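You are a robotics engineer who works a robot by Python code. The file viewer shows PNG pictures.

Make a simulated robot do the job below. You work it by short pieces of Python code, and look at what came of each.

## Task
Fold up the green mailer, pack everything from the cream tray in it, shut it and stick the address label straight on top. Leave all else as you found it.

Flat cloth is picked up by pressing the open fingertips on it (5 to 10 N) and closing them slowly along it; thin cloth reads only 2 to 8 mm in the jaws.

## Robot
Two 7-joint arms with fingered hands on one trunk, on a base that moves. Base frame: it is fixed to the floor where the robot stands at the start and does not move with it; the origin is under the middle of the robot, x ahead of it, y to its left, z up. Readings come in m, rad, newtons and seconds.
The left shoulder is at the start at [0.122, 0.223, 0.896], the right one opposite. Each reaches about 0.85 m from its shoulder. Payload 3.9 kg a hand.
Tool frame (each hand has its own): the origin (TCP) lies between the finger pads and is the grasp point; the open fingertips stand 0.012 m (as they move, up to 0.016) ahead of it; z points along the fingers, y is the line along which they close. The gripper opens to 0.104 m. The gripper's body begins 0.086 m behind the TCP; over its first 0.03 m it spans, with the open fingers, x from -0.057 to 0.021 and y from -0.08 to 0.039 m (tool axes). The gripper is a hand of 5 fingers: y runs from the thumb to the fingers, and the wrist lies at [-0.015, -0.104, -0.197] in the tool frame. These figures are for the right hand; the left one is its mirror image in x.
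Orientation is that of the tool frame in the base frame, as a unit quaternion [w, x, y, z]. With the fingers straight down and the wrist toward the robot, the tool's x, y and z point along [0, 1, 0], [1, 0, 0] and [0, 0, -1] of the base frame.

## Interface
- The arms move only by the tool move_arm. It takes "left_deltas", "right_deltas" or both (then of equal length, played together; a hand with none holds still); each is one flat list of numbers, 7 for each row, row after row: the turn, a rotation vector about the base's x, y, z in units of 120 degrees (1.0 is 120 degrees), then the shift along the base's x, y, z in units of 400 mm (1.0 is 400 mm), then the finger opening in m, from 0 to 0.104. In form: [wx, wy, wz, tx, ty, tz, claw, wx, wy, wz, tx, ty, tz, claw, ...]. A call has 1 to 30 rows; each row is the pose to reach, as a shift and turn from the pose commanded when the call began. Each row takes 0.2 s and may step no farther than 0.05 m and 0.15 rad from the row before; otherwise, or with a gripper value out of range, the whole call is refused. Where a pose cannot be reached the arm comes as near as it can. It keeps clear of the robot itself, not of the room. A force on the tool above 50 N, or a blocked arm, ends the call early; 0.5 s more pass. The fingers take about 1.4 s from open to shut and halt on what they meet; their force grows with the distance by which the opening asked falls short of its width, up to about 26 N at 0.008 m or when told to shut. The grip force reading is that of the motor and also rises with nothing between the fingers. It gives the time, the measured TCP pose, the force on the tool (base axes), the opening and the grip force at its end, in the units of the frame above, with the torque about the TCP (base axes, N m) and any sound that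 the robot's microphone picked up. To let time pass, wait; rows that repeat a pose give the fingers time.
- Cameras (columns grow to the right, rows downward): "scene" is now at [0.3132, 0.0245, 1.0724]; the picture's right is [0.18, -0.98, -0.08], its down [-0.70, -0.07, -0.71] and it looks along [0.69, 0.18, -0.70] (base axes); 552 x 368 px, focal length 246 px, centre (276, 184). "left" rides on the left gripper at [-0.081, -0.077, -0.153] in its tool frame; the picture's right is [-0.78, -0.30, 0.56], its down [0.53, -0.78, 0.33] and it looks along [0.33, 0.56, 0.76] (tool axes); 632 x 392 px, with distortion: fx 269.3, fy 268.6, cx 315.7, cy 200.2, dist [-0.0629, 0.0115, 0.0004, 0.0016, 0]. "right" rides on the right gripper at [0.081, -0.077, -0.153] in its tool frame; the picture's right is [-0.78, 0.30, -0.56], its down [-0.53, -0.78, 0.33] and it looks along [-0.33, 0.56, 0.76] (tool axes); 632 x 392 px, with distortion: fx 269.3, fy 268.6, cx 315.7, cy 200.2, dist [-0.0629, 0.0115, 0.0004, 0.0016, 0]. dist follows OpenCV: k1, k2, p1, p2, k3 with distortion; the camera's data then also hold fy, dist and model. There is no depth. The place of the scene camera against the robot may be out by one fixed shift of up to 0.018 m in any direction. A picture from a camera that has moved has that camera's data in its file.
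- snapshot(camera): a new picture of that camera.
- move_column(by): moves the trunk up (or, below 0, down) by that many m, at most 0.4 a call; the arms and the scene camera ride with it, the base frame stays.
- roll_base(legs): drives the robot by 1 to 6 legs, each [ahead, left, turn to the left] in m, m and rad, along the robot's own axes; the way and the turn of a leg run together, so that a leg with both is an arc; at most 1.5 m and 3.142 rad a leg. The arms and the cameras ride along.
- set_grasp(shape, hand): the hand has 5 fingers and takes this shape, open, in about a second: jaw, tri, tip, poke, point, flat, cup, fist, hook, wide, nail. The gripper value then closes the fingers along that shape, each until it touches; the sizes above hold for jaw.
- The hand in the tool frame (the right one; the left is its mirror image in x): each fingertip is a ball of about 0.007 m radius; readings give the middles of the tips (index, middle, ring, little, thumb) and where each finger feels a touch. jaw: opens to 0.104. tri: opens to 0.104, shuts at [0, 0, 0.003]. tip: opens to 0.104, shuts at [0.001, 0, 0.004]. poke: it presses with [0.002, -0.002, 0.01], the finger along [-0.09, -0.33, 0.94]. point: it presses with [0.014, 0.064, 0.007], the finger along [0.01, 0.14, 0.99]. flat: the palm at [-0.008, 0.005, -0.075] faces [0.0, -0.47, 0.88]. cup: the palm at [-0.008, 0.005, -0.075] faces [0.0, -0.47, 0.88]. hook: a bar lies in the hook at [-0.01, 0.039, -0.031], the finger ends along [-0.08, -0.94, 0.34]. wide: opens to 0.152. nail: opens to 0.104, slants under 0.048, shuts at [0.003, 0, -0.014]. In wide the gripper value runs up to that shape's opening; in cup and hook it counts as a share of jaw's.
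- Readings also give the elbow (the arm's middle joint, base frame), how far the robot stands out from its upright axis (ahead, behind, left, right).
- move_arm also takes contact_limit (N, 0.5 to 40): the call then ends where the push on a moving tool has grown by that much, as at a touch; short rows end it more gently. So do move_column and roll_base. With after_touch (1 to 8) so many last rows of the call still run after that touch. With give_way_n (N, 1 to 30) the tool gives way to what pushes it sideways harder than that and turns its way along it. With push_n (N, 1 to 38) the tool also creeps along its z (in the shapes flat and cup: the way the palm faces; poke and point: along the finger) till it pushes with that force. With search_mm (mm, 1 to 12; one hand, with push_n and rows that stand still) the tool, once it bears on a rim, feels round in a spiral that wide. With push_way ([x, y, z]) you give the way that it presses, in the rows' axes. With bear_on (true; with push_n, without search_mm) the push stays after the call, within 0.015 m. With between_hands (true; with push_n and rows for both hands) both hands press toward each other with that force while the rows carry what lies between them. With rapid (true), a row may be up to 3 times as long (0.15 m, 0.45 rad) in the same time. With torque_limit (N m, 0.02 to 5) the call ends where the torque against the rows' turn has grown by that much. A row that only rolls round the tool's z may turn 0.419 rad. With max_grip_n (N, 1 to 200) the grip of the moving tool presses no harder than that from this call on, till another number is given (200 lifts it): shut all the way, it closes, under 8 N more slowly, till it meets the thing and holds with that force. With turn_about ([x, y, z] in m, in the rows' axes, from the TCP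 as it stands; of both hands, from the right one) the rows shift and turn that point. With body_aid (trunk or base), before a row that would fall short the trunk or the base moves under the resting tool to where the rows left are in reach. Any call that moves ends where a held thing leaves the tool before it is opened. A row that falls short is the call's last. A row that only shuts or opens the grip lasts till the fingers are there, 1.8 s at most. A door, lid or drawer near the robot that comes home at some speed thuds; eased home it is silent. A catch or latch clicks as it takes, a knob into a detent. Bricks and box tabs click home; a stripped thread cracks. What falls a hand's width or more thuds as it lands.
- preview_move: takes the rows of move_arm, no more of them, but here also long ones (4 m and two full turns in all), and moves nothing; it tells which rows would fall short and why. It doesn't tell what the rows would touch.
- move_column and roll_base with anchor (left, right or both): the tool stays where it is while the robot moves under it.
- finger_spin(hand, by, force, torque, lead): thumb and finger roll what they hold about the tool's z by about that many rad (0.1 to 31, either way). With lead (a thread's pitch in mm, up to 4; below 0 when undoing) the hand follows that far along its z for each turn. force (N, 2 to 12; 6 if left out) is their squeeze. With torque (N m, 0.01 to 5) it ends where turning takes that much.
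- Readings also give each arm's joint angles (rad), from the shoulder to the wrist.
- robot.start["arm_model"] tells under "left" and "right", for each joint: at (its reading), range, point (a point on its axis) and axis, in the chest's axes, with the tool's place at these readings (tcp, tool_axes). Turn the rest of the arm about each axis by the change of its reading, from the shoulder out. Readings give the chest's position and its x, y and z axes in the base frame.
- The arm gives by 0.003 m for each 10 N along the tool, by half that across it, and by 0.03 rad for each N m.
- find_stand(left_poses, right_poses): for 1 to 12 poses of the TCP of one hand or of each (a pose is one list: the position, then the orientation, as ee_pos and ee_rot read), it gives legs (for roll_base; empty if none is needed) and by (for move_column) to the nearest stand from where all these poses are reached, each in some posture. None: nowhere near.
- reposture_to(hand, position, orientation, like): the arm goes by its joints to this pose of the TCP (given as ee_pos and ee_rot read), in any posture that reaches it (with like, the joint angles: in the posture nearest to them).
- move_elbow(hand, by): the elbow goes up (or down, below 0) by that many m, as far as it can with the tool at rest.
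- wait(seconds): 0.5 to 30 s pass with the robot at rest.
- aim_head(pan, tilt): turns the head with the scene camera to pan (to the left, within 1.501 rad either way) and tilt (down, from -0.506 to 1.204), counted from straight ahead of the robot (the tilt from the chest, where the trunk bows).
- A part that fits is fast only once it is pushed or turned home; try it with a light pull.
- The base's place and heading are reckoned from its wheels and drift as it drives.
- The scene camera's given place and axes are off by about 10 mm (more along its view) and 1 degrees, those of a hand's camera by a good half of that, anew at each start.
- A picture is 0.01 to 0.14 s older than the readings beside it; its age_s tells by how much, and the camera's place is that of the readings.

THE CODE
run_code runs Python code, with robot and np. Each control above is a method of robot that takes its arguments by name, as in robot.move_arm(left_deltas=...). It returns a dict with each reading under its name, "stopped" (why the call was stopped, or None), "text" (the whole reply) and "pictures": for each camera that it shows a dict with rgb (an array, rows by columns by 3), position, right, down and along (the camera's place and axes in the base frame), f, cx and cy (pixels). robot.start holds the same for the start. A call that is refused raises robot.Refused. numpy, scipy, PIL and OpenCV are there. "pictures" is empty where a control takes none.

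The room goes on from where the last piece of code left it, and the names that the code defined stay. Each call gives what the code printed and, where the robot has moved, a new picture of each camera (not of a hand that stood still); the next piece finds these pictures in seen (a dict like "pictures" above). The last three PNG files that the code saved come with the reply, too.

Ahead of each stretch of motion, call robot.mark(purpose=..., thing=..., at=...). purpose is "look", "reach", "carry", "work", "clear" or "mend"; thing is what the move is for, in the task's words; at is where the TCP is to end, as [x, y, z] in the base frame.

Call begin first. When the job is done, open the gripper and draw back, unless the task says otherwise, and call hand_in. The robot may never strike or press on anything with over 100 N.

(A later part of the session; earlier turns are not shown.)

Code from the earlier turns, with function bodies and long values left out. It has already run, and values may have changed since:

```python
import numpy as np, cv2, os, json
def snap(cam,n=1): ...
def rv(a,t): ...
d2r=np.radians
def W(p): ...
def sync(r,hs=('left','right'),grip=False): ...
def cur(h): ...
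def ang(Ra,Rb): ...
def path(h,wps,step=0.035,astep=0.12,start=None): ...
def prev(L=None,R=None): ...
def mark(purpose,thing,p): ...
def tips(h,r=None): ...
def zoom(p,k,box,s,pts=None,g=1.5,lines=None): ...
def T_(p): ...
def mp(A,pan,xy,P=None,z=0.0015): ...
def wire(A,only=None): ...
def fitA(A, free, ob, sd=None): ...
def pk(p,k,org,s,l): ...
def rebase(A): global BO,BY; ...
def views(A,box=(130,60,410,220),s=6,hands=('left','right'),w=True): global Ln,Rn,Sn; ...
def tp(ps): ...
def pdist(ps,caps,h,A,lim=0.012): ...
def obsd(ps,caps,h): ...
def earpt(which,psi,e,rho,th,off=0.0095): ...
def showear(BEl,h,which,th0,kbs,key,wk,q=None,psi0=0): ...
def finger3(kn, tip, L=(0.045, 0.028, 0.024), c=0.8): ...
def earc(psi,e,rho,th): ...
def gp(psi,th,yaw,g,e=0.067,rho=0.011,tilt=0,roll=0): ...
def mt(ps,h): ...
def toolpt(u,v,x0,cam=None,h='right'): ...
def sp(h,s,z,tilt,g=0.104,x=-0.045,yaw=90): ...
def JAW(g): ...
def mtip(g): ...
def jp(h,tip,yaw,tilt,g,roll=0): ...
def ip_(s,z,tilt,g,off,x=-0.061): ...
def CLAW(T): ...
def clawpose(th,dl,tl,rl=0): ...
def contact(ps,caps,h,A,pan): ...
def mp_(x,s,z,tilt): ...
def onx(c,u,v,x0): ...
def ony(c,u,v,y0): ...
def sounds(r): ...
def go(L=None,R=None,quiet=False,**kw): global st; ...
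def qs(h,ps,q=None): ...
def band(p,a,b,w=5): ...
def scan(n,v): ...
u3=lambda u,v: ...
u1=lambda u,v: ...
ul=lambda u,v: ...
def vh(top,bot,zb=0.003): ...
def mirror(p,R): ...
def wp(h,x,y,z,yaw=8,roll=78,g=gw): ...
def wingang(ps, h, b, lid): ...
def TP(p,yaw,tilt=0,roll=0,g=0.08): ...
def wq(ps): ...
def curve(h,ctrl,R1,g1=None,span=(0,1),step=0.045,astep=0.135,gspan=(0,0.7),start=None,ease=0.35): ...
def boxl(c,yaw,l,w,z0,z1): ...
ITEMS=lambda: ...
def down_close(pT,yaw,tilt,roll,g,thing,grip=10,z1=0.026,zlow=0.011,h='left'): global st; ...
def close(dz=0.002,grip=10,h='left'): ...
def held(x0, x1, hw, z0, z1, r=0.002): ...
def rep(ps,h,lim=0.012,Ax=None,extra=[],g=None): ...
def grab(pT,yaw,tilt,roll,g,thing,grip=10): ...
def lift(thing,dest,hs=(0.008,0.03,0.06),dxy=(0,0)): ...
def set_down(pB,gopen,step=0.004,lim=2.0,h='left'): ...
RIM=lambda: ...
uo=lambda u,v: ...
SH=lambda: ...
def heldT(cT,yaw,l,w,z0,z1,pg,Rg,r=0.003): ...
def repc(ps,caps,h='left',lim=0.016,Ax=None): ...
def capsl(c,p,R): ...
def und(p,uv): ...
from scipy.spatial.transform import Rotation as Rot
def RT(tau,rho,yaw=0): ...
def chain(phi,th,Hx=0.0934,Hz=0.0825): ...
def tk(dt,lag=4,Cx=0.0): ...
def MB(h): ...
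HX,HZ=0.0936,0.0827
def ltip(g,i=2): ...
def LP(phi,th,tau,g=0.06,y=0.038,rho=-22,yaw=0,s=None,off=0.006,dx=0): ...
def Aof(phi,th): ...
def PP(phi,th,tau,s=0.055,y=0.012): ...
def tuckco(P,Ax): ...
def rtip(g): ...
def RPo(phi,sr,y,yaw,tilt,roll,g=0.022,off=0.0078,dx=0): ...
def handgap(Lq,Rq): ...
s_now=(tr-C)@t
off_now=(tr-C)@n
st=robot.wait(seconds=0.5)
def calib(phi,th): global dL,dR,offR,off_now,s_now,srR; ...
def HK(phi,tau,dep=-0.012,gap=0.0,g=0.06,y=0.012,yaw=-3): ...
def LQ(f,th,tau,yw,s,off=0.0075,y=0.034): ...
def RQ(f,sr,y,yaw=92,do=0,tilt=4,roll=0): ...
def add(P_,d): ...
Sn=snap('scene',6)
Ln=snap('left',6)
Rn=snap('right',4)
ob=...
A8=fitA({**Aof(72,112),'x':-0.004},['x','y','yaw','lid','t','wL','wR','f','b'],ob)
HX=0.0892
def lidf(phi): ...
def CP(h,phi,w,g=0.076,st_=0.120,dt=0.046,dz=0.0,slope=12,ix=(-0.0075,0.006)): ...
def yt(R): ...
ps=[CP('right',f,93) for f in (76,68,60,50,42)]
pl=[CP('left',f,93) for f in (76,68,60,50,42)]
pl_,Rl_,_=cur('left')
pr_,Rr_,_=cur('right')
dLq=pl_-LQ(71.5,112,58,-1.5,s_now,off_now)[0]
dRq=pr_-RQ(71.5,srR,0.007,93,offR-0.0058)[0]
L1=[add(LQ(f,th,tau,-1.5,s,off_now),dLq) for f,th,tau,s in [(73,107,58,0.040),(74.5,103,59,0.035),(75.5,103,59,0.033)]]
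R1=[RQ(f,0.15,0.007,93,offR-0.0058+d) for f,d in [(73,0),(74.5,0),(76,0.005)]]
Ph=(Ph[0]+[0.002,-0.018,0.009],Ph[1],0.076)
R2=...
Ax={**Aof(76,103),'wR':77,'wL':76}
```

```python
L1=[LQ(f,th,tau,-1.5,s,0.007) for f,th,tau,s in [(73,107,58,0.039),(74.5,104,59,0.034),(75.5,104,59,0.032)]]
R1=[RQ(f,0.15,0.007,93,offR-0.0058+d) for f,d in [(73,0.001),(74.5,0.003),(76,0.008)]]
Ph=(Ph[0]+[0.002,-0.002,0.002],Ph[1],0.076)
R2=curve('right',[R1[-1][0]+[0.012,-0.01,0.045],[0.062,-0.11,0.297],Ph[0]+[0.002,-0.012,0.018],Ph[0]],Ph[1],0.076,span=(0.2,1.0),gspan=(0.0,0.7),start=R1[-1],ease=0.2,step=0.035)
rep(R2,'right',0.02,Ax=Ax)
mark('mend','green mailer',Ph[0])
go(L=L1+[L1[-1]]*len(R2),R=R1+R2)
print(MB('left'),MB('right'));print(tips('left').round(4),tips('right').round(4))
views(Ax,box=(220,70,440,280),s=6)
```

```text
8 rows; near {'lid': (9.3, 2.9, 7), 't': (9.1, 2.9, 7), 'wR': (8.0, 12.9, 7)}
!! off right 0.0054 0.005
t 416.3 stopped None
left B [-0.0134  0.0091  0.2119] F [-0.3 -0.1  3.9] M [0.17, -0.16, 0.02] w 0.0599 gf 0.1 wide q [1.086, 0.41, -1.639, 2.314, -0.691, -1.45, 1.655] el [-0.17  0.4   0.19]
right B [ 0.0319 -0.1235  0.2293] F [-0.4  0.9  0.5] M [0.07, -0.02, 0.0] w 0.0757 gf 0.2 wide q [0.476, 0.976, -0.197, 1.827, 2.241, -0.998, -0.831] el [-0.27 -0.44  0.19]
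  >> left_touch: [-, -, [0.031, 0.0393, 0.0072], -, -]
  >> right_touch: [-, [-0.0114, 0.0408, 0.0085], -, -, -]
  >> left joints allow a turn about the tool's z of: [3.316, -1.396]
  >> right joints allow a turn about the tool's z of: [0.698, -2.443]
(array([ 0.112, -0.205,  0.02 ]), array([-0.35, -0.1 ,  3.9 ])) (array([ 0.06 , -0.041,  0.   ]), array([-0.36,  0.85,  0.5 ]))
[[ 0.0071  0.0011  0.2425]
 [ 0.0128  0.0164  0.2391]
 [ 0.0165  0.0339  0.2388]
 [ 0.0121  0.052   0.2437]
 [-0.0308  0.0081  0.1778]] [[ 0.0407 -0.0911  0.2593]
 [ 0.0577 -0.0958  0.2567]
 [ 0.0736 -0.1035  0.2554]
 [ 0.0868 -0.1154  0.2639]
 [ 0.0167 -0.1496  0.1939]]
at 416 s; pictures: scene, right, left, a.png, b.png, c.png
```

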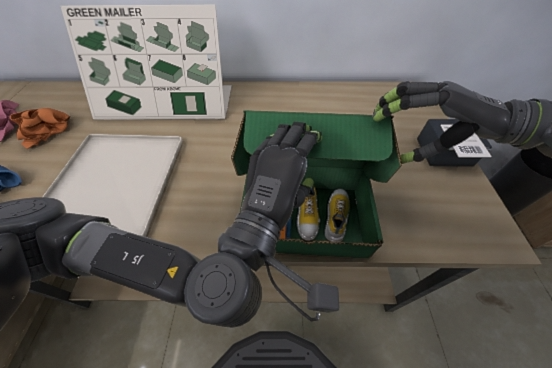

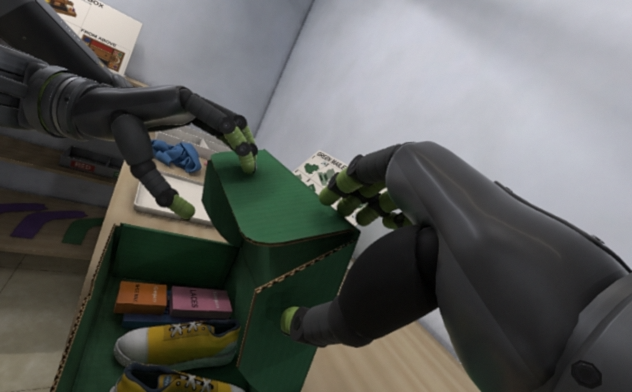

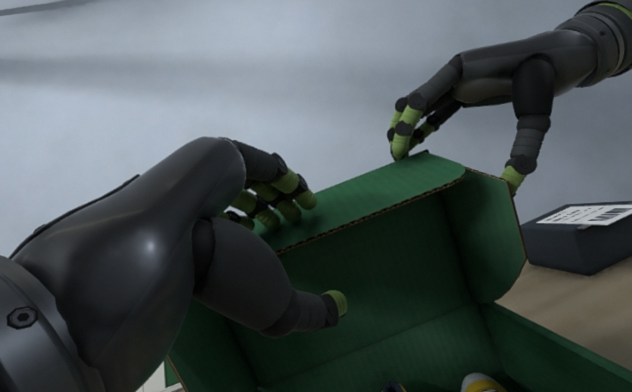

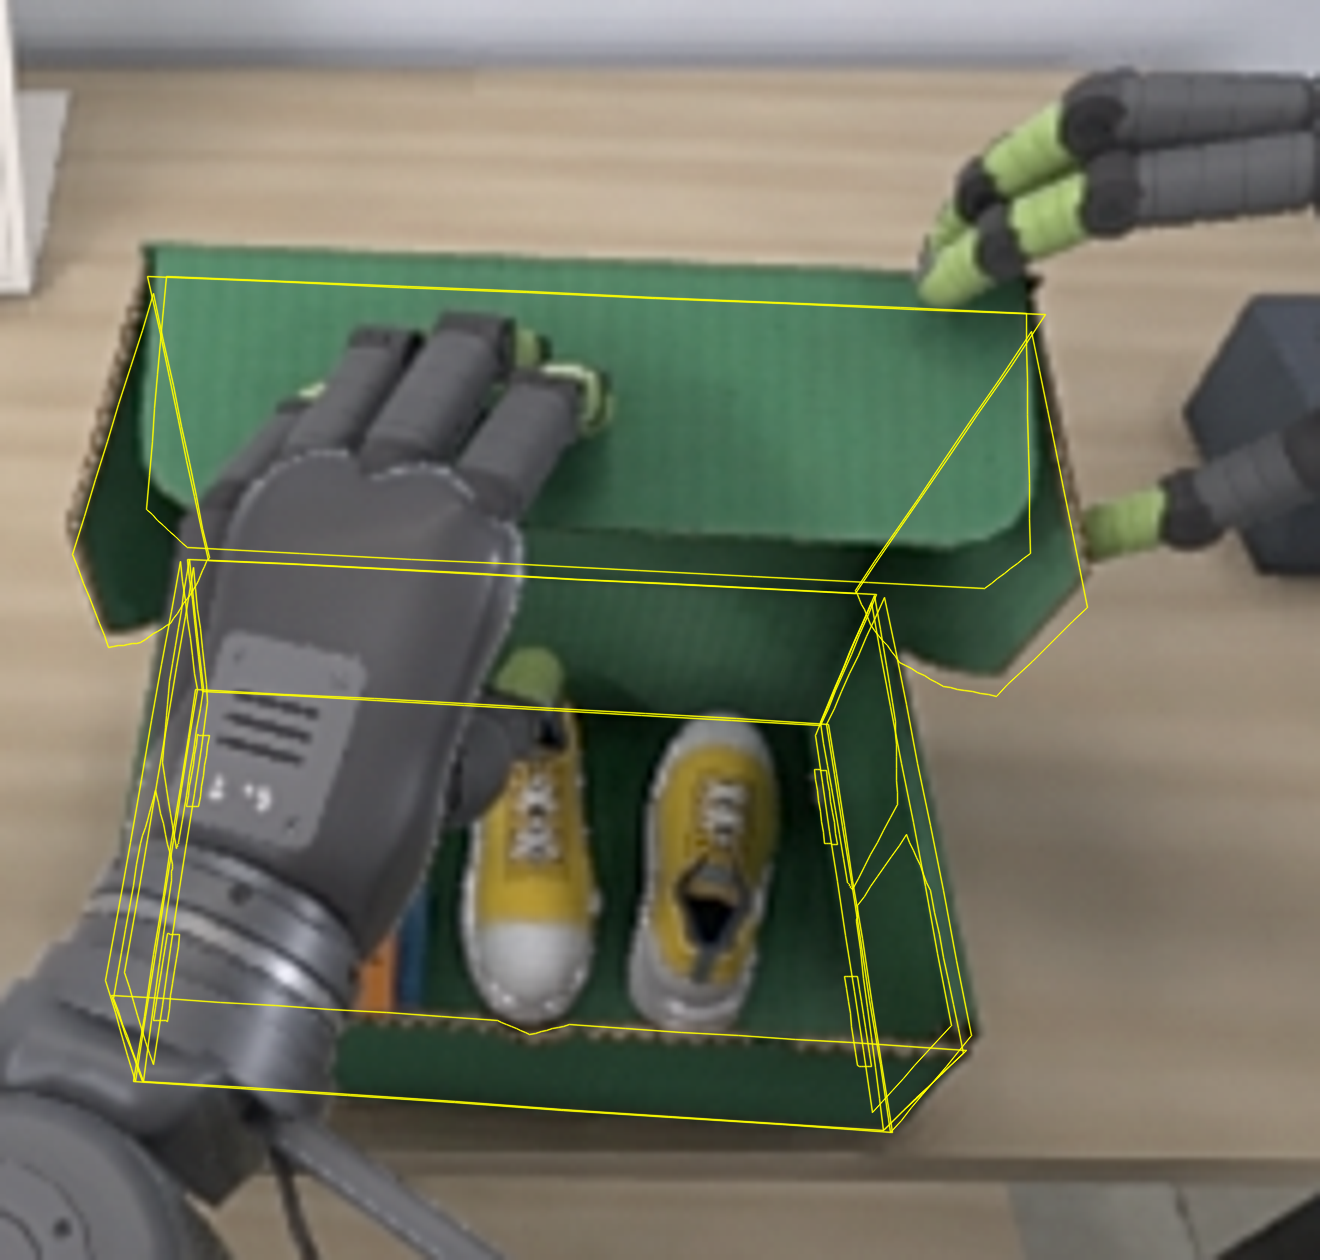

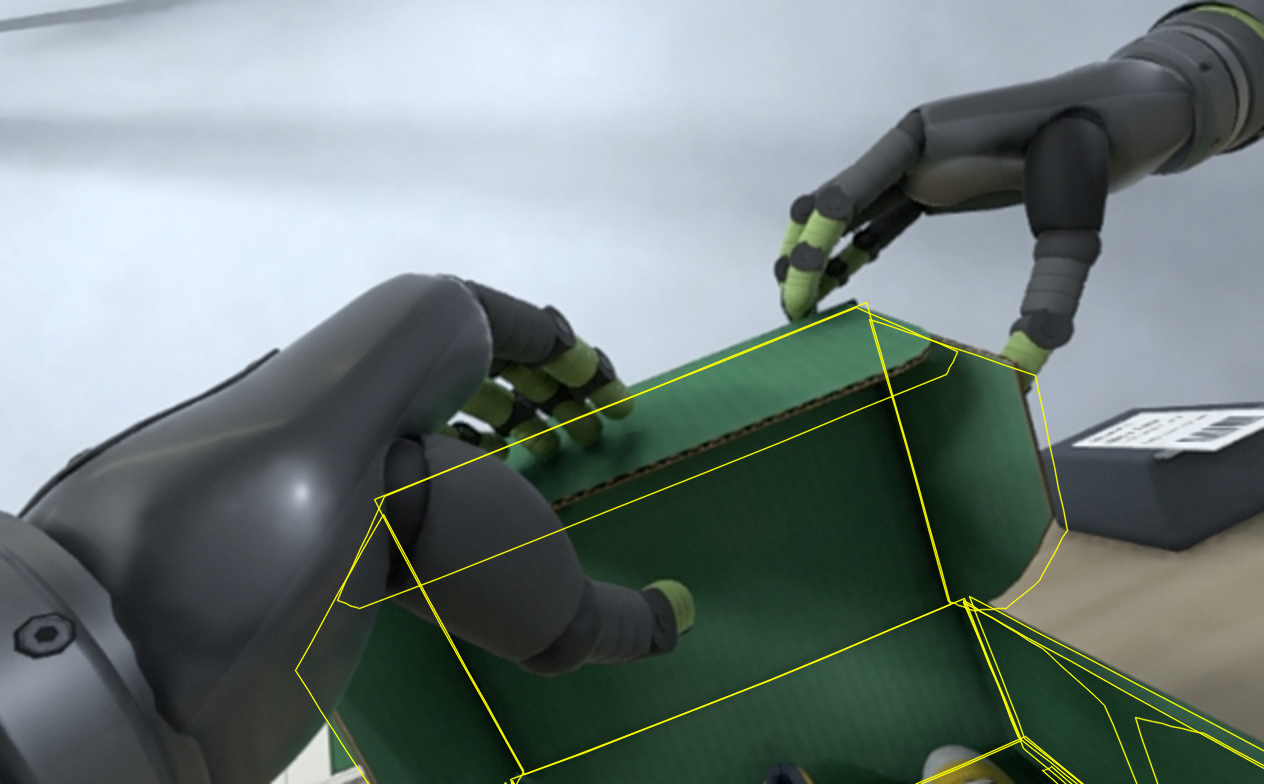

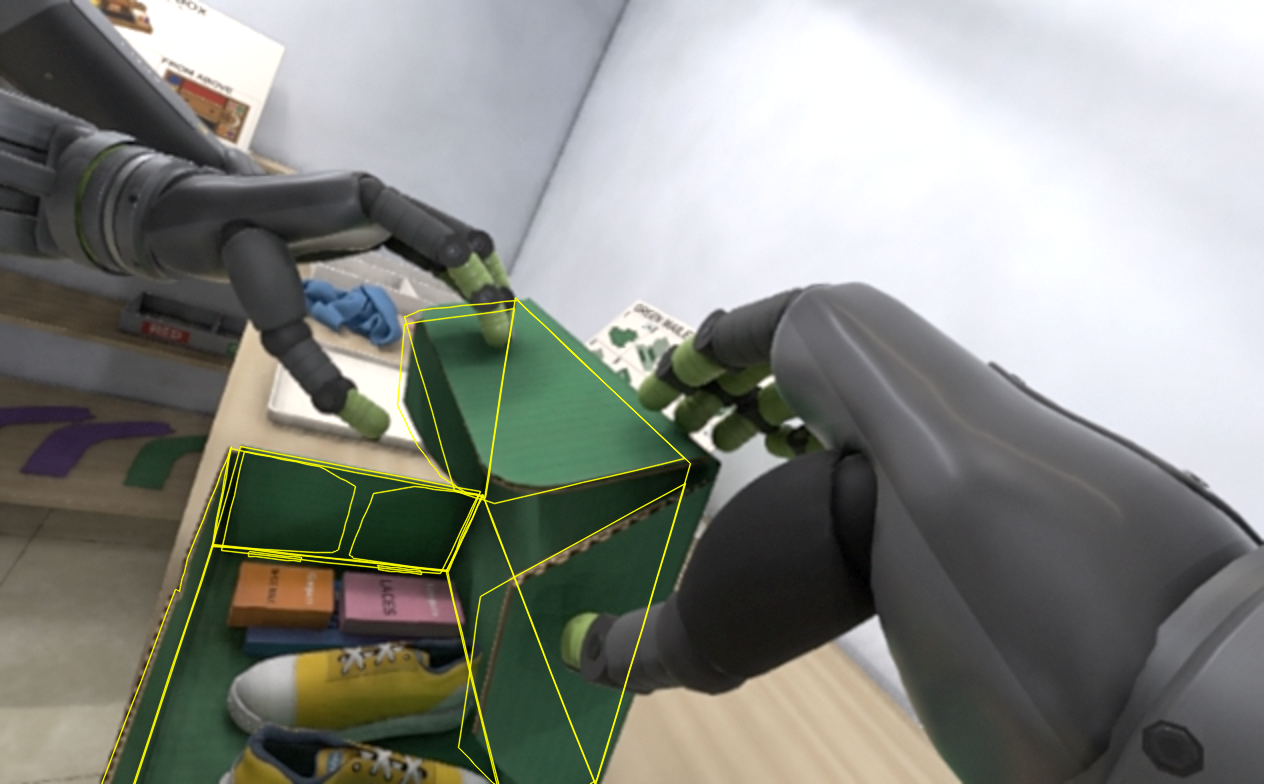

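```python
ob=pk(Sn,'scene',(220,70),6,[(142,243,'lid',(.338,.122)),(1041,277,'lid',(.338,-.122)),(1086,568,'wR',(.306,-.1955)),(996,675,'wR',(.243,-.1955)),(67,525,'wL',(.306,.1955)),(111,633,'wL',(.243,.1955)),(560,528,'t',(.415,.1),(.415,-.1)),(900,545,'t',(.415,.1),(.415,-.1)),(893,1132,'base',(-.087,-.133)),(340,1093,'base',(-.087,-.1),(-.087,.1)),(700,1038,'f',(-.1695,.1),(-.1695,-.1)),(940,1052,'f',(-.1695,.1),(-.1695,-.1))])
ob+=pk(Ln,'left',(0,0),2,[(855,299,'lid',(.338,-.122)),(1020,368,'wR',(.306,-.1955)),(1052,518,'wR',(.243,-.1955)),(600,487,'t',(.415,.1),(.415,-.1)),(880,378,'t',(.415,.1),(.415,-.1))])
ob+=pk(Rn,'right',(0,0),2,[(721,464,'lid',(.338,-.122)),(527,297,'lid',(.338,.122)),(508,582,'wR',(.306,-.1955)),(474,733,'wR',(.243,-.1955)),(404,316,'wL',(.306,.1955)),(440,370,'t',(.415,.1),(.415,-.1)),(485,455,'t',(.415,.1),(.415,-.1)),(215,490,'f',(-.1695,.1),(-.1695,-.1)),(115,750,'f',(-.1695,.1),(-.1695,-.1)),(300,458,'iL',(-.08,.222),(.08,.222)),(440,485,'iL',(-.08,.222),(.08,.222))])
A9=fitA({**Aof(79,104),'wL':75},['x','y','yaw','lid','t','wL','wR','f','b'],ob);print('phi',180-A9['b']-A9['lid'])
print(mp(A9,'lid',(.338,-.08)),mp(A9,'lid',(.169,-.08)),mp(A9,'wR',(.289,-.168)),tuckco(tips('left'),A9))
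zoom(Rn,'right',(0,100,450,392),3,None,1.4,wire(A9)).save('c.png')
```

```text
{'x': 0.0002, 'y': -0.0012, 'yaw': 0.8356, 'lid': 11.3328, 't': 101.6846, 'wL': 74.9859, 'wR': 78.4969, 'f': 85.4456, 'b': 89.3785} res [ 1.7  2.   0.2  1.2  0.2  0.9  0.1  0.3  0.8  0.8 -0.7  0.6 -0.5  0.1  1.  -0.9  0.6  0.6  0.9  0.7  2.  -3.5 -2.3  0.6 -0.5 -0.3  1.5 -2.9  0.5
 -1.2  0.8  1.6 -0.6  0.3  0.4  4.5  1.3  0.4 -3.4 -1.5  0.3 -2.  -1.3]
phi 79.28869999999999
[ 0.0573 -0.0804  0.249 ] [ 0.0888 -0.0799  0.0829] [ 0.0233 -0.1316  0.1925] [[ 0.0483  0.0022 -0.0126]
 [ 0.0442  0.0175 -0.0071]
 [ 0.0406  0.0348 -0.0054]
 [ 0.0425  0.053  -0.0115]
 [ 0.1079  0.0097  0.0328]]
at 416 s; pictures: c.png
```

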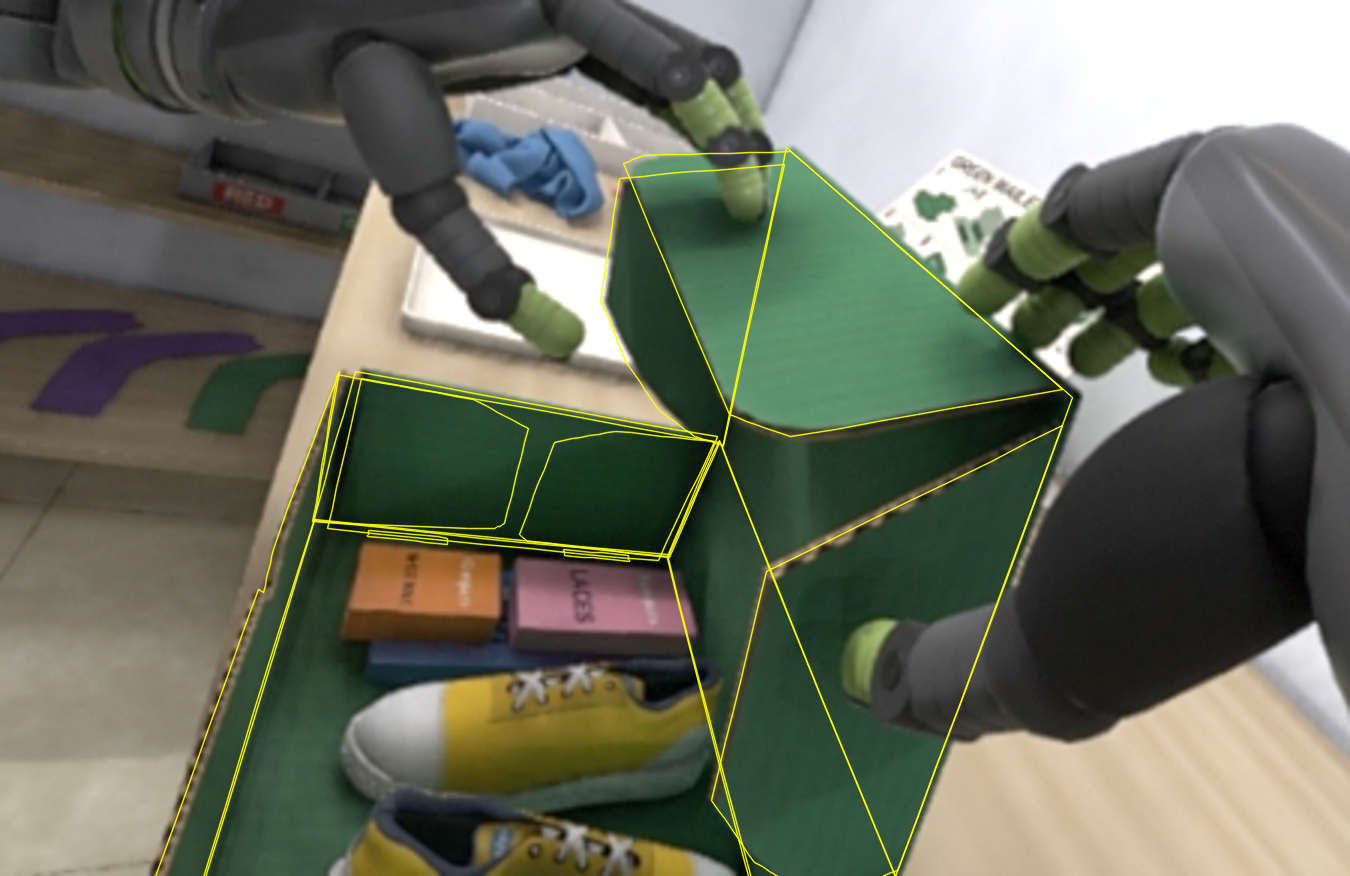

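```python
A=rebase(A9);HX=0.0882;sync(st)
def WL(phi,w,tau=55,yaw=-30,g=0.03,st_=0.118,dt=0.048):
    u,n=lidf(phi);H=np.array([HX,0,HZ])
    tip=H+st_*u+dt*(-n*np.sin(d2r(w))+np.array([0,np.cos(d2r(w)),0]))+[0,0.122+0.008,0]
    R=RT(tau,-22,yaw);return tip-R@ltip(g,0),R,g
P1=CP('right',79.3,84,dz=0.003);P2=CP('right',79.3,93,dz=0.001);P3=CP('right',78.5,93,dz=-0.001)
print(cur('right')[0],P1[0],P2[0],P3[0])
Rp=path('right',[P1,P2,P3],step=0.012)
for q_ in Rp:print(q_[0].round(4),pdist(q_,JAW(0.076),'right',{**A,'wR':95},0.008))
pl_,Rl_,_=cur('left');We=WL(78.5,93);Wh=WL(78.5,68)
Lp=curve('left',[pl_+[-0.004,0.012,0.045],pl_+[-0.012,0.10,0.045],Wh[0]+[-0.004,0.018,0.02],Wh[0]],We[1],0.03,span=(0.3,0.95),gspan=(0.55,1.0),step=0.035,ease=0.25)+path('left',[We],start=Wh,step=0.011)
for q_ in Lp:print(q_[0].round(3),round(q_[2],3),[pdist(q_,JAW(q_[2]),'left',{**A,'t':th},0.012) for th in (62,80)],handgap(q_,P3)[0])
for f in (70,60,50,42):
    q_=WL(f,93);print(f,q_[0].round(3),pdist(q_,JAW(0.03),'left',{**Aof(f,65),'wL':93},0.02),obsd(q_,JAW(0.03),'left'))
prev(L=Lp+[WL(f,93) for f in (70,60,50,42)])
```

```text
box in table frame [-0.1202 -0.0172  0.    ] -2.54
[ 0.0299 -0.1227  0.2293] [ 0.0377 -0.1108  0.227 ] [ 0.0377 -0.1024  0.2261] [ 0.0358 -0.1013  0.2244]
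[ 0.0338 -0.1167  0.2281] {'lid': (-0.6, 5.9, '-'), 't': (-0.6, 5.9, '-')}
[ 0.0377 -0.1108  0.227 ] {'lid': (2.0, 5.9, '-'), 't': (2.2, 5.9, '-')}
[ 0.0377 -0.1024  0.2261] {'lid': (1.1, 5.9, '-'), 't': (0.9, 2.9, '-'), 'wR': (1.5, 12.9, '-')}
[ 0.0358 -0.1013  0.2244] {'lid': (-1.7, 5.9, '-'), 't': (-1.3, 5.9, '+'), 'wR': (1.7, 12.9, '-')}
[-0.016  0.02   0.234] 0.06 [{'t': (-7.6, 11.9, '-')}, {'t': (4.4, 8.9, '-')}] 0.077
[-0.019  0.041  0.252] 0.06 [{'t': (6.6, 5.9, '-')}, {}] 0.101
[-0.022  0.071  0.257] 0.06 [{'t': (10.2, 5.9, '-')}, {}] 0.129
[-0.021  0.103  0.251] 0.06 [{'t': (4.6, 5.9, '-')}, {}] 0.155
[-0.014  0.131  0.236] 0.055 [{'t': (-5.4, 2.9, '+')}, {'t': (7.7, 2.9, '-')}] 0.178
[-0.004  0.153  0.216] 0.047 [{}, {}] 0.197
[0.006 0.166 0.194] 0.038 [{'wL': (10.0, 2.9, '-')}, {'wL': (10.0, 2.9, '-')}] 0.212
[0.013 0.161 0.172] 0.03 [{'wL': (5.2, 2.9, '-')}, {'wL': (5.2, 2.9, '-')}] 0.213
[0.011 0.151 0.172] 0.03 [{'wL': (-5.1, 2.9, '-')}, {'wL': (-5.1, 2.9, '-')}] 0.203
[0.009 0.141 0.172] 0.03 [{'wL': (-6.7, 2.3, '+')}, {'wL': (-6.7, 2.3, '+')}] 0.194
70 [-0.006  0.141  0.16 ] {'wL': (-0.0, 2.9, '-')} {}
60 [-0.021  0.141  0.144] {'wL': (-0.0, 2.9, '-')} {}
50 [-0.033  0.141  0.125] {'feL': (18.5, 12.9, '-'), 'wL': (-0.0, 2.9, '-'), 'sL': (15.5, 12.9, '-'), 'iL': (19.5, 12.9, '+')} {}
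42 [-0.04   0.141  0.109] {'feL': (7.4, 12.9, '-'), 'wL': (-0.0, 2.9, '-'), 'sL': (4.0, 12.9, '-'), 'iL': (10.6, 12.9, '+')} {}
preview 14 left hand would fall short: row 4 (row 4: joint 4 at its end (1 is at the shoulder); short by 0.031 m and 0.087 rad; another posture of the arm reaches the last pose; with body_aid the robot looks for a place from which the rows are in reach)
left fingertips at the last pose, as now bent (base frame): [[0.415, 0.287, 0.918], [0.423, 0.3, 0.913], [0.429, 0.318, 0.913], [0.429, 0.336, 0.918], [0.374, 0.301, 0.856]]
at 416 s; pictures: scene
```

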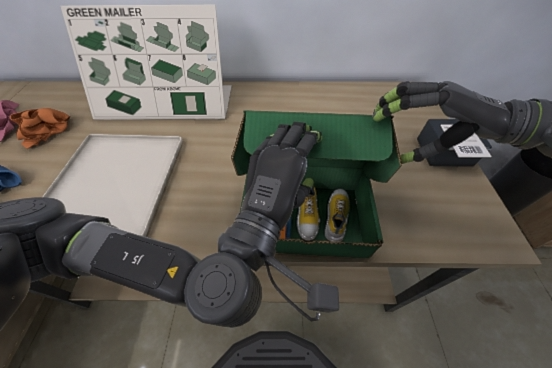

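```python
def WL(phi,w,tau=52,yaw=-62,rho=-8,g=0.03,st_=0.118,dt=0.048):
    u,n=lidf(phi);H=np.array([HX,0,HZ])
    tip=H+st_*u+dt*(-n*np.sin(d2r(w))+np.array([0,np.cos(d2r(w)),0]))+[0,0.122+0.008,0]
    R=RT(tau,rho,yaw);return tip-R@ltip(g,0),R,g
We=WL(78.5,93);Wh=WL(78.5,68)
Lp=curve('left',[pl_+[0.004,0.008,0.05],pl_+[0.012,0.09,0.055],[0.012,0.175,0.245],Wh[0]+[0,0.012,0.02],Wh[0]],We[1],0.03,span=(0.1,0.8),gspan=(0.4,0.9),step=0.035,ease=0.25)+path('left',[We],start=Wh,step=0.011)
for q_ in Lp:print(q_[0].round(3),round(q_[2],3),[pdist(q_,JAW(q_[2]),'left',{**A,'t':th},0.012) for th in (62,80)],handgap(q_,P3)[0])
for f in (70,60,50,42):
    q_=WL(f,93);print(f,q_[0].round(3),pdist(q_,JAW(0.03),'left',{**Aof(f,65),'wL':93},0.02),obsd(q_,JAW(0.03),'left'))
qs('left',Lp+[WL(f,93) for f in (70,60,50,42)])
prev(L=Lp+[WL(f,93) for f in (70,60,50,42)])
```

```text
[-0.012  0.016  0.233] 0.06 [{'t': (-7.6, 11.9, '-')}, {'t': (3.1, 8.9, '-')}] 0.072
[-0.009  0.03   0.253] 0.06 [{'t': (10.7, 5.9, '-')}, {}] 0.085
[-0.006  0.054  0.264] 0.06 [{}, {'t': (8.9, 12.7, '+')}] 0.107
[-0.003  0.083  0.265] 0.06 [{}, {'t': (5.9, 12.5, '+')}] 0.13
[0.001 0.112 0.262] 0.054 [{}, {'t': (9.4, 12.9, '+')}] 0.155
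[0.006 0.14  0.255] 0.048 [{'t': (8.6, 2.9, '-')}, {}] 0.179
[0.011 0.165 0.242] 0.042 [{}, {}] 0.202
[0.016 0.176 0.218] 0.036 [{}, {}] 0.214
[0.018 0.174 0.194] 0.03 [{}, {}] 0.216
[0.019 0.165 0.174] 0.03 [{'wL': (5.2, 2.9, '-')}, {'wL': (5.2, 2.9, '-')}] 0.213
[0.018 0.155 0.174] 0.03 [{'wL': (-5.1, 2.9, '-')}, {'wL': (-5.1, 2.9, '-')}] 0.203
[0.016 0.145 0.173] 0.03 [{'wL': (-6.9, 2.3, '+')}, {'wL': (-6.9, 2.3, '+')}] 0.194
70 [0.001 0.145 0.162] {'wL': (-0.0, 2.9, '-')} {}
60 [-0.014  0.145  0.146] {'wL': (-0.0, 2.9, '-')} {}
50 [-0.026  0.145  0.127] {'wL': (-0.0, 2.9, '-')} {}
42 [-0.033  0.145  0.111] {'feL': (17.5, 12.9, '-'), 'wL': (-0.0, 2.9, '-'), 'sL': (14.1, 12.9, '-')} {}
0 [-0.012  0.016  0.233] [ 0.89  0.41 -1.39  2.34 -0.66 -1.31  1.44] 0.0 0.0 [-0.19  0.4   0.14]
1 [-0.009  0.03   0.253] [ 0.88  0.51 -1.24  2.4  -0.47 -1.12  1.36] 0.0 0.0 [-0.21  0.43  0.15]
2 [-0.006  0.054  0.264] [ 0.89  0.68 -1.13  2.43 -0.27 -0.89  1.34] 0.0 0.0 [-0.22  0.48  0.18]
3 [-0.003  0.083  0.265] [ 0.9   0.85 -1.06  2.4  -0.11 -0.61  1.33] 0.0 0.0 [-0.25  0.52  0.2 ]
4 [0.001 0.112 0.262] [ 0.94  1.   -1.04  2.32  0.04 -0.31  1.3 ] 0.0 0.0 [-0.28  0.55  0.24]
5 [0.006 0.14  0.255] [ 1.08  1.12 -1.17  2.21  0.17 -0.02  1.25] 0.0 0.0 [-0.29  0.57  0.27]
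6 [0.011 0.165 0.242] [ 1.27  1.17 -1.4   2.07  0.15  0.26  1.3 ] 0.0 0.0 [-0.3   0.58  0.3 ]
7 [0.016 0.176 0.218] [ 1.29  1.13 -1.45  1.92  0.03  0.48  1.38] 0.0 0.0 [-0.28  0.57  0.3 ]
8 [0.018 0.174 0.194] [ 1.19  1.1  -1.4   1.89  0.01  0.49  1.35] 0.0 0.0 [-0.28  0.57  0.28]
9 [0.019 0.165 0.174] [ 1.11  1.07 -1.36  1.87 -0.02  0.48  1.32] 0.0 0.0 [-0.28  0.56  0.27]
10 [0.018 0.155 0.174] [ 1.1   1.05 -1.34  1.89 -0.04  0.45  1.34] 0.0 0.0 [-0.27  0.56  0.26]
11 [0.016 0.145 0.173] [ 1.08  1.03 -1.33  1.9  -0.06  0.41  1.35] 0.0 0.0 [-0.27  0.56  0.26]
12 [0.001 0.145 0.162] [ 1.01  1.05 -1.29  1.94 -0.07  0.4   1.31] 0.0 0.0 [-0.28  0.56  0.25]
13 [-0.014  0.145  0.146] [ 0.92  1.06 -1.25  1.96 -0.07  0.4   1.26] 0.0 0.0 [-0.29  0.56  0.24]
14 [-0.026  0.145  0.127] [ 0.84  1.06 -1.22  1.97 -0.07  0.41  1.2 ] 0.0 0.0 [-0.3   0.56  0.23]
15 [-0.033  0.145  0.111] [ 0.77  1.05 -1.19  1.96 -0.07  0.42  1.16] 0.0 0.0 [-0.31  0.56  0.22]
preview 16 every row is in reach
left fingertips at the last pose, as now bent (base frame): [[0.413, 0.282, 0.917], [0.425, 0.293, 0.914], [0.437, 0.307, 0.917], [0.443, 0.322, 0.925], [0.383, 0.318, 0.858]]
at 416 s; pictures: scene
```

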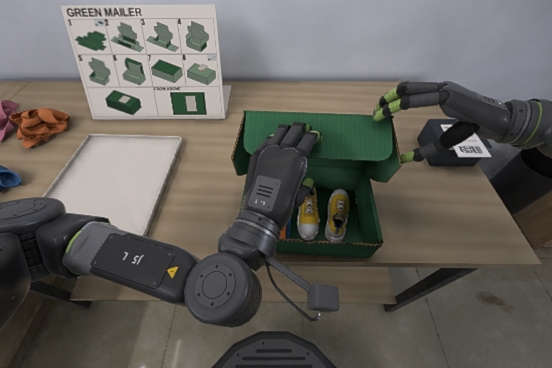

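```python
Rp=path('right',[(cur('right')[0]+[0.003,0.005,0.001],None,None),P1,P2,P3],step=0.012)
mark('mend','green mailer',P3[0])
go(R=Rp)
print(MB('left'),MB('right'));print(tips('right').round(4))
views({**Aof(78.5,102),'wR':93},box=(220,70,440,280),s=6,hands=('right',))
```

```text
t 418.4 stopped None
right B [ 0.0367 -0.0999  0.2253] F [-0.4 -1.5  2.5] M [0.02, 0.0, -0.03] w 0.0762 gf 0.1 wide q [0.543, 0.963, -0.281, 1.862, 2.145, -0.944, -0.744] el [-0.26 -0.42  0.19]
  >> left_touch: [-, -, [0.0328, 0.0382, 0.0081], -, -]
  >> right_touch: [[0.0025, 0.0414, 0.0077], [-0.0063, 0.0417, 0.0051], -, -, [0.0019, -0.0412, 0.0073]]
  >> right joints allow a turn about the tool's z of: [0.524, -2.618]
(array([ 0.078, -0.143,  0.05 ]), array([-0.85,  0.29,  3.2 ])) (array([ 0.019, -0.006, -0.03 ]), array([-0.42, -1.55,  2.5 ]))
[[ 0.0469 -0.0665  0.2538]
 [ 0.0649 -0.0718  0.2507]
 [ 0.0794 -0.0801  0.25  ]
 [ 0.0923 -0.0921  0.2589]
 [ 0.0202 -0.1271  0.1913]]
at 418 s; pictures: scene, right, a.png, c.png
```

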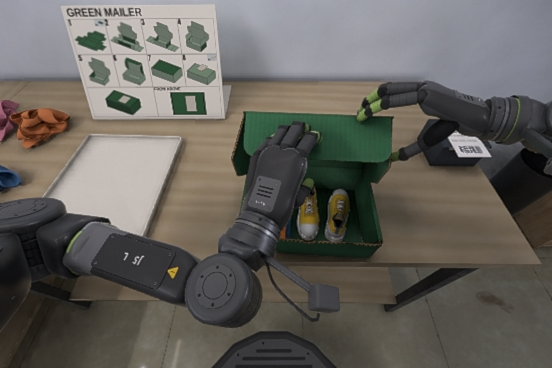

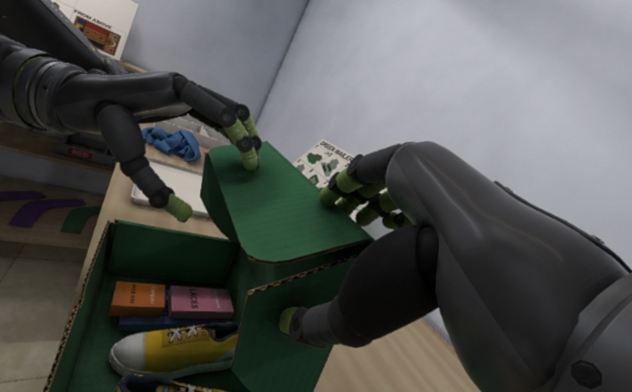

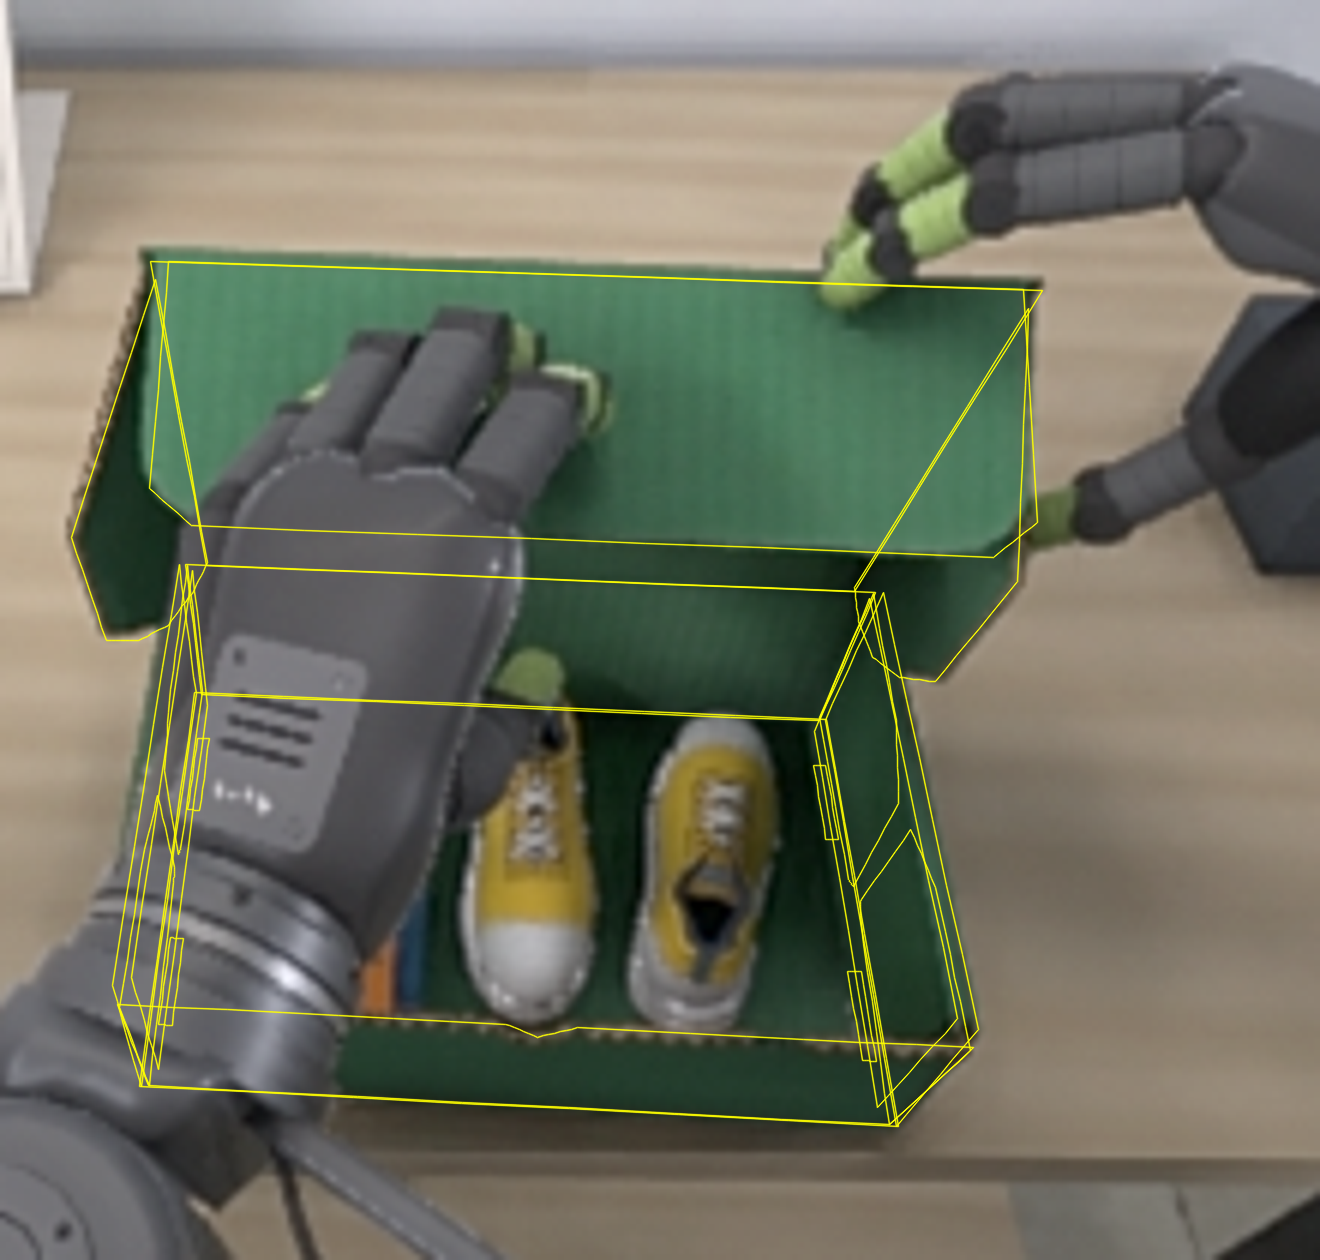

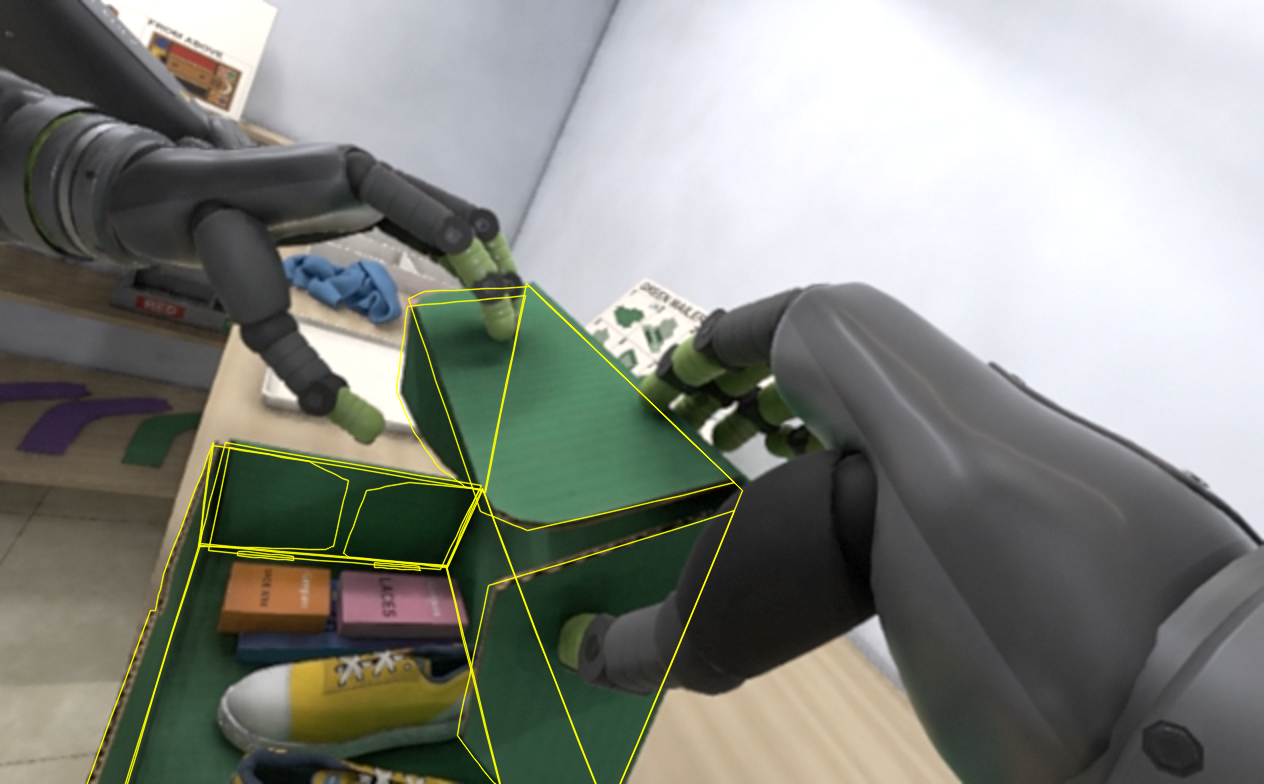

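```python
sync(st,['left']);pl_,Rl_,_=cur('left')
We=WL(78.5,94);Wh=WL(78.5,68)
Lp=curve('left',[pl_+[0.0,0.008,0.05],pl_+[0.004,0.09,0.055],[0.006,0.18,0.245],Wh[0]+[0,0.012,0.02],Wh[0]],We[1],0.03,span=(0.1,0.8),gspan=(0.55,1.0),step=0.035,ease=0.25)+path('left',[We],start=Wh,step=0.011)
rep(Lp[1:-2],'left',0.012,Ax={**A,'t':80})
mark('mend','green mailer',We[0])
go(L=Lp)
print(MB('left'),MB('right'),st.get('right_touch'));print(tips('right').round(4),tips('left').round(4))
views({**Aof(78.5,80),'wR':93,'wL':93},box=(200,70,440,280),s=5)
```

```text
9 rows; near {'t': (9.4, 12.7, 2), 'wL': (5.2, 2.9, 8)}
t 422.0 stopped None
left B [0.0154 0.1449 0.1721] F [ 0.3  0.4 -0.1] M [0.0, 0.01, 0.0] w 0.0308 gf 0.0 wide q [0.777, 0.955, -0.925, 1.909, -0.59, 0.476, 1.792] el [-0.29  0.54  0.21]
  >> left_touch: [[-0.0105, 0.0239, 0.0127], -, -, -, -]
  >> right_touch: [[0.0058, 0.0414, 0.0078], -, -, -, [0.0011, -0.0369, 0.0085]]
  >> left joints allow a turn about the tool's z of: [6.283, -4.014]
(array([0.003, 0.009, 0.   ]), array([ 0.26,  0.44, -0.1 ])) (array([ 0.177, -0.039, -0.02 ]), array([ 0.3 , -2.22,  4.3 ])) [[0.0058, 0.0414, 0.0078], None, None, None, [0.0011, -0.0369, 0.0085]]
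[[ 0.0471 -0.0641  0.2554]
 [ 0.0621 -0.0704  0.2513]
 [ 0.0766 -0.0826  0.2474]
 [ 0.0892 -0.0933  0.2555]
 [ 0.0205 -0.1231  0.1951]] [[0.0171 0.1269 0.1884]
 [0.0329 0.1346 0.1852]
 [0.047  0.1434 0.187 ]
 [0.0592 0.1561 0.1948]
 [0.0101 0.1553 0.1528]]
at 422 s; pictures: scene, left, a.png, b.png, c.png
```

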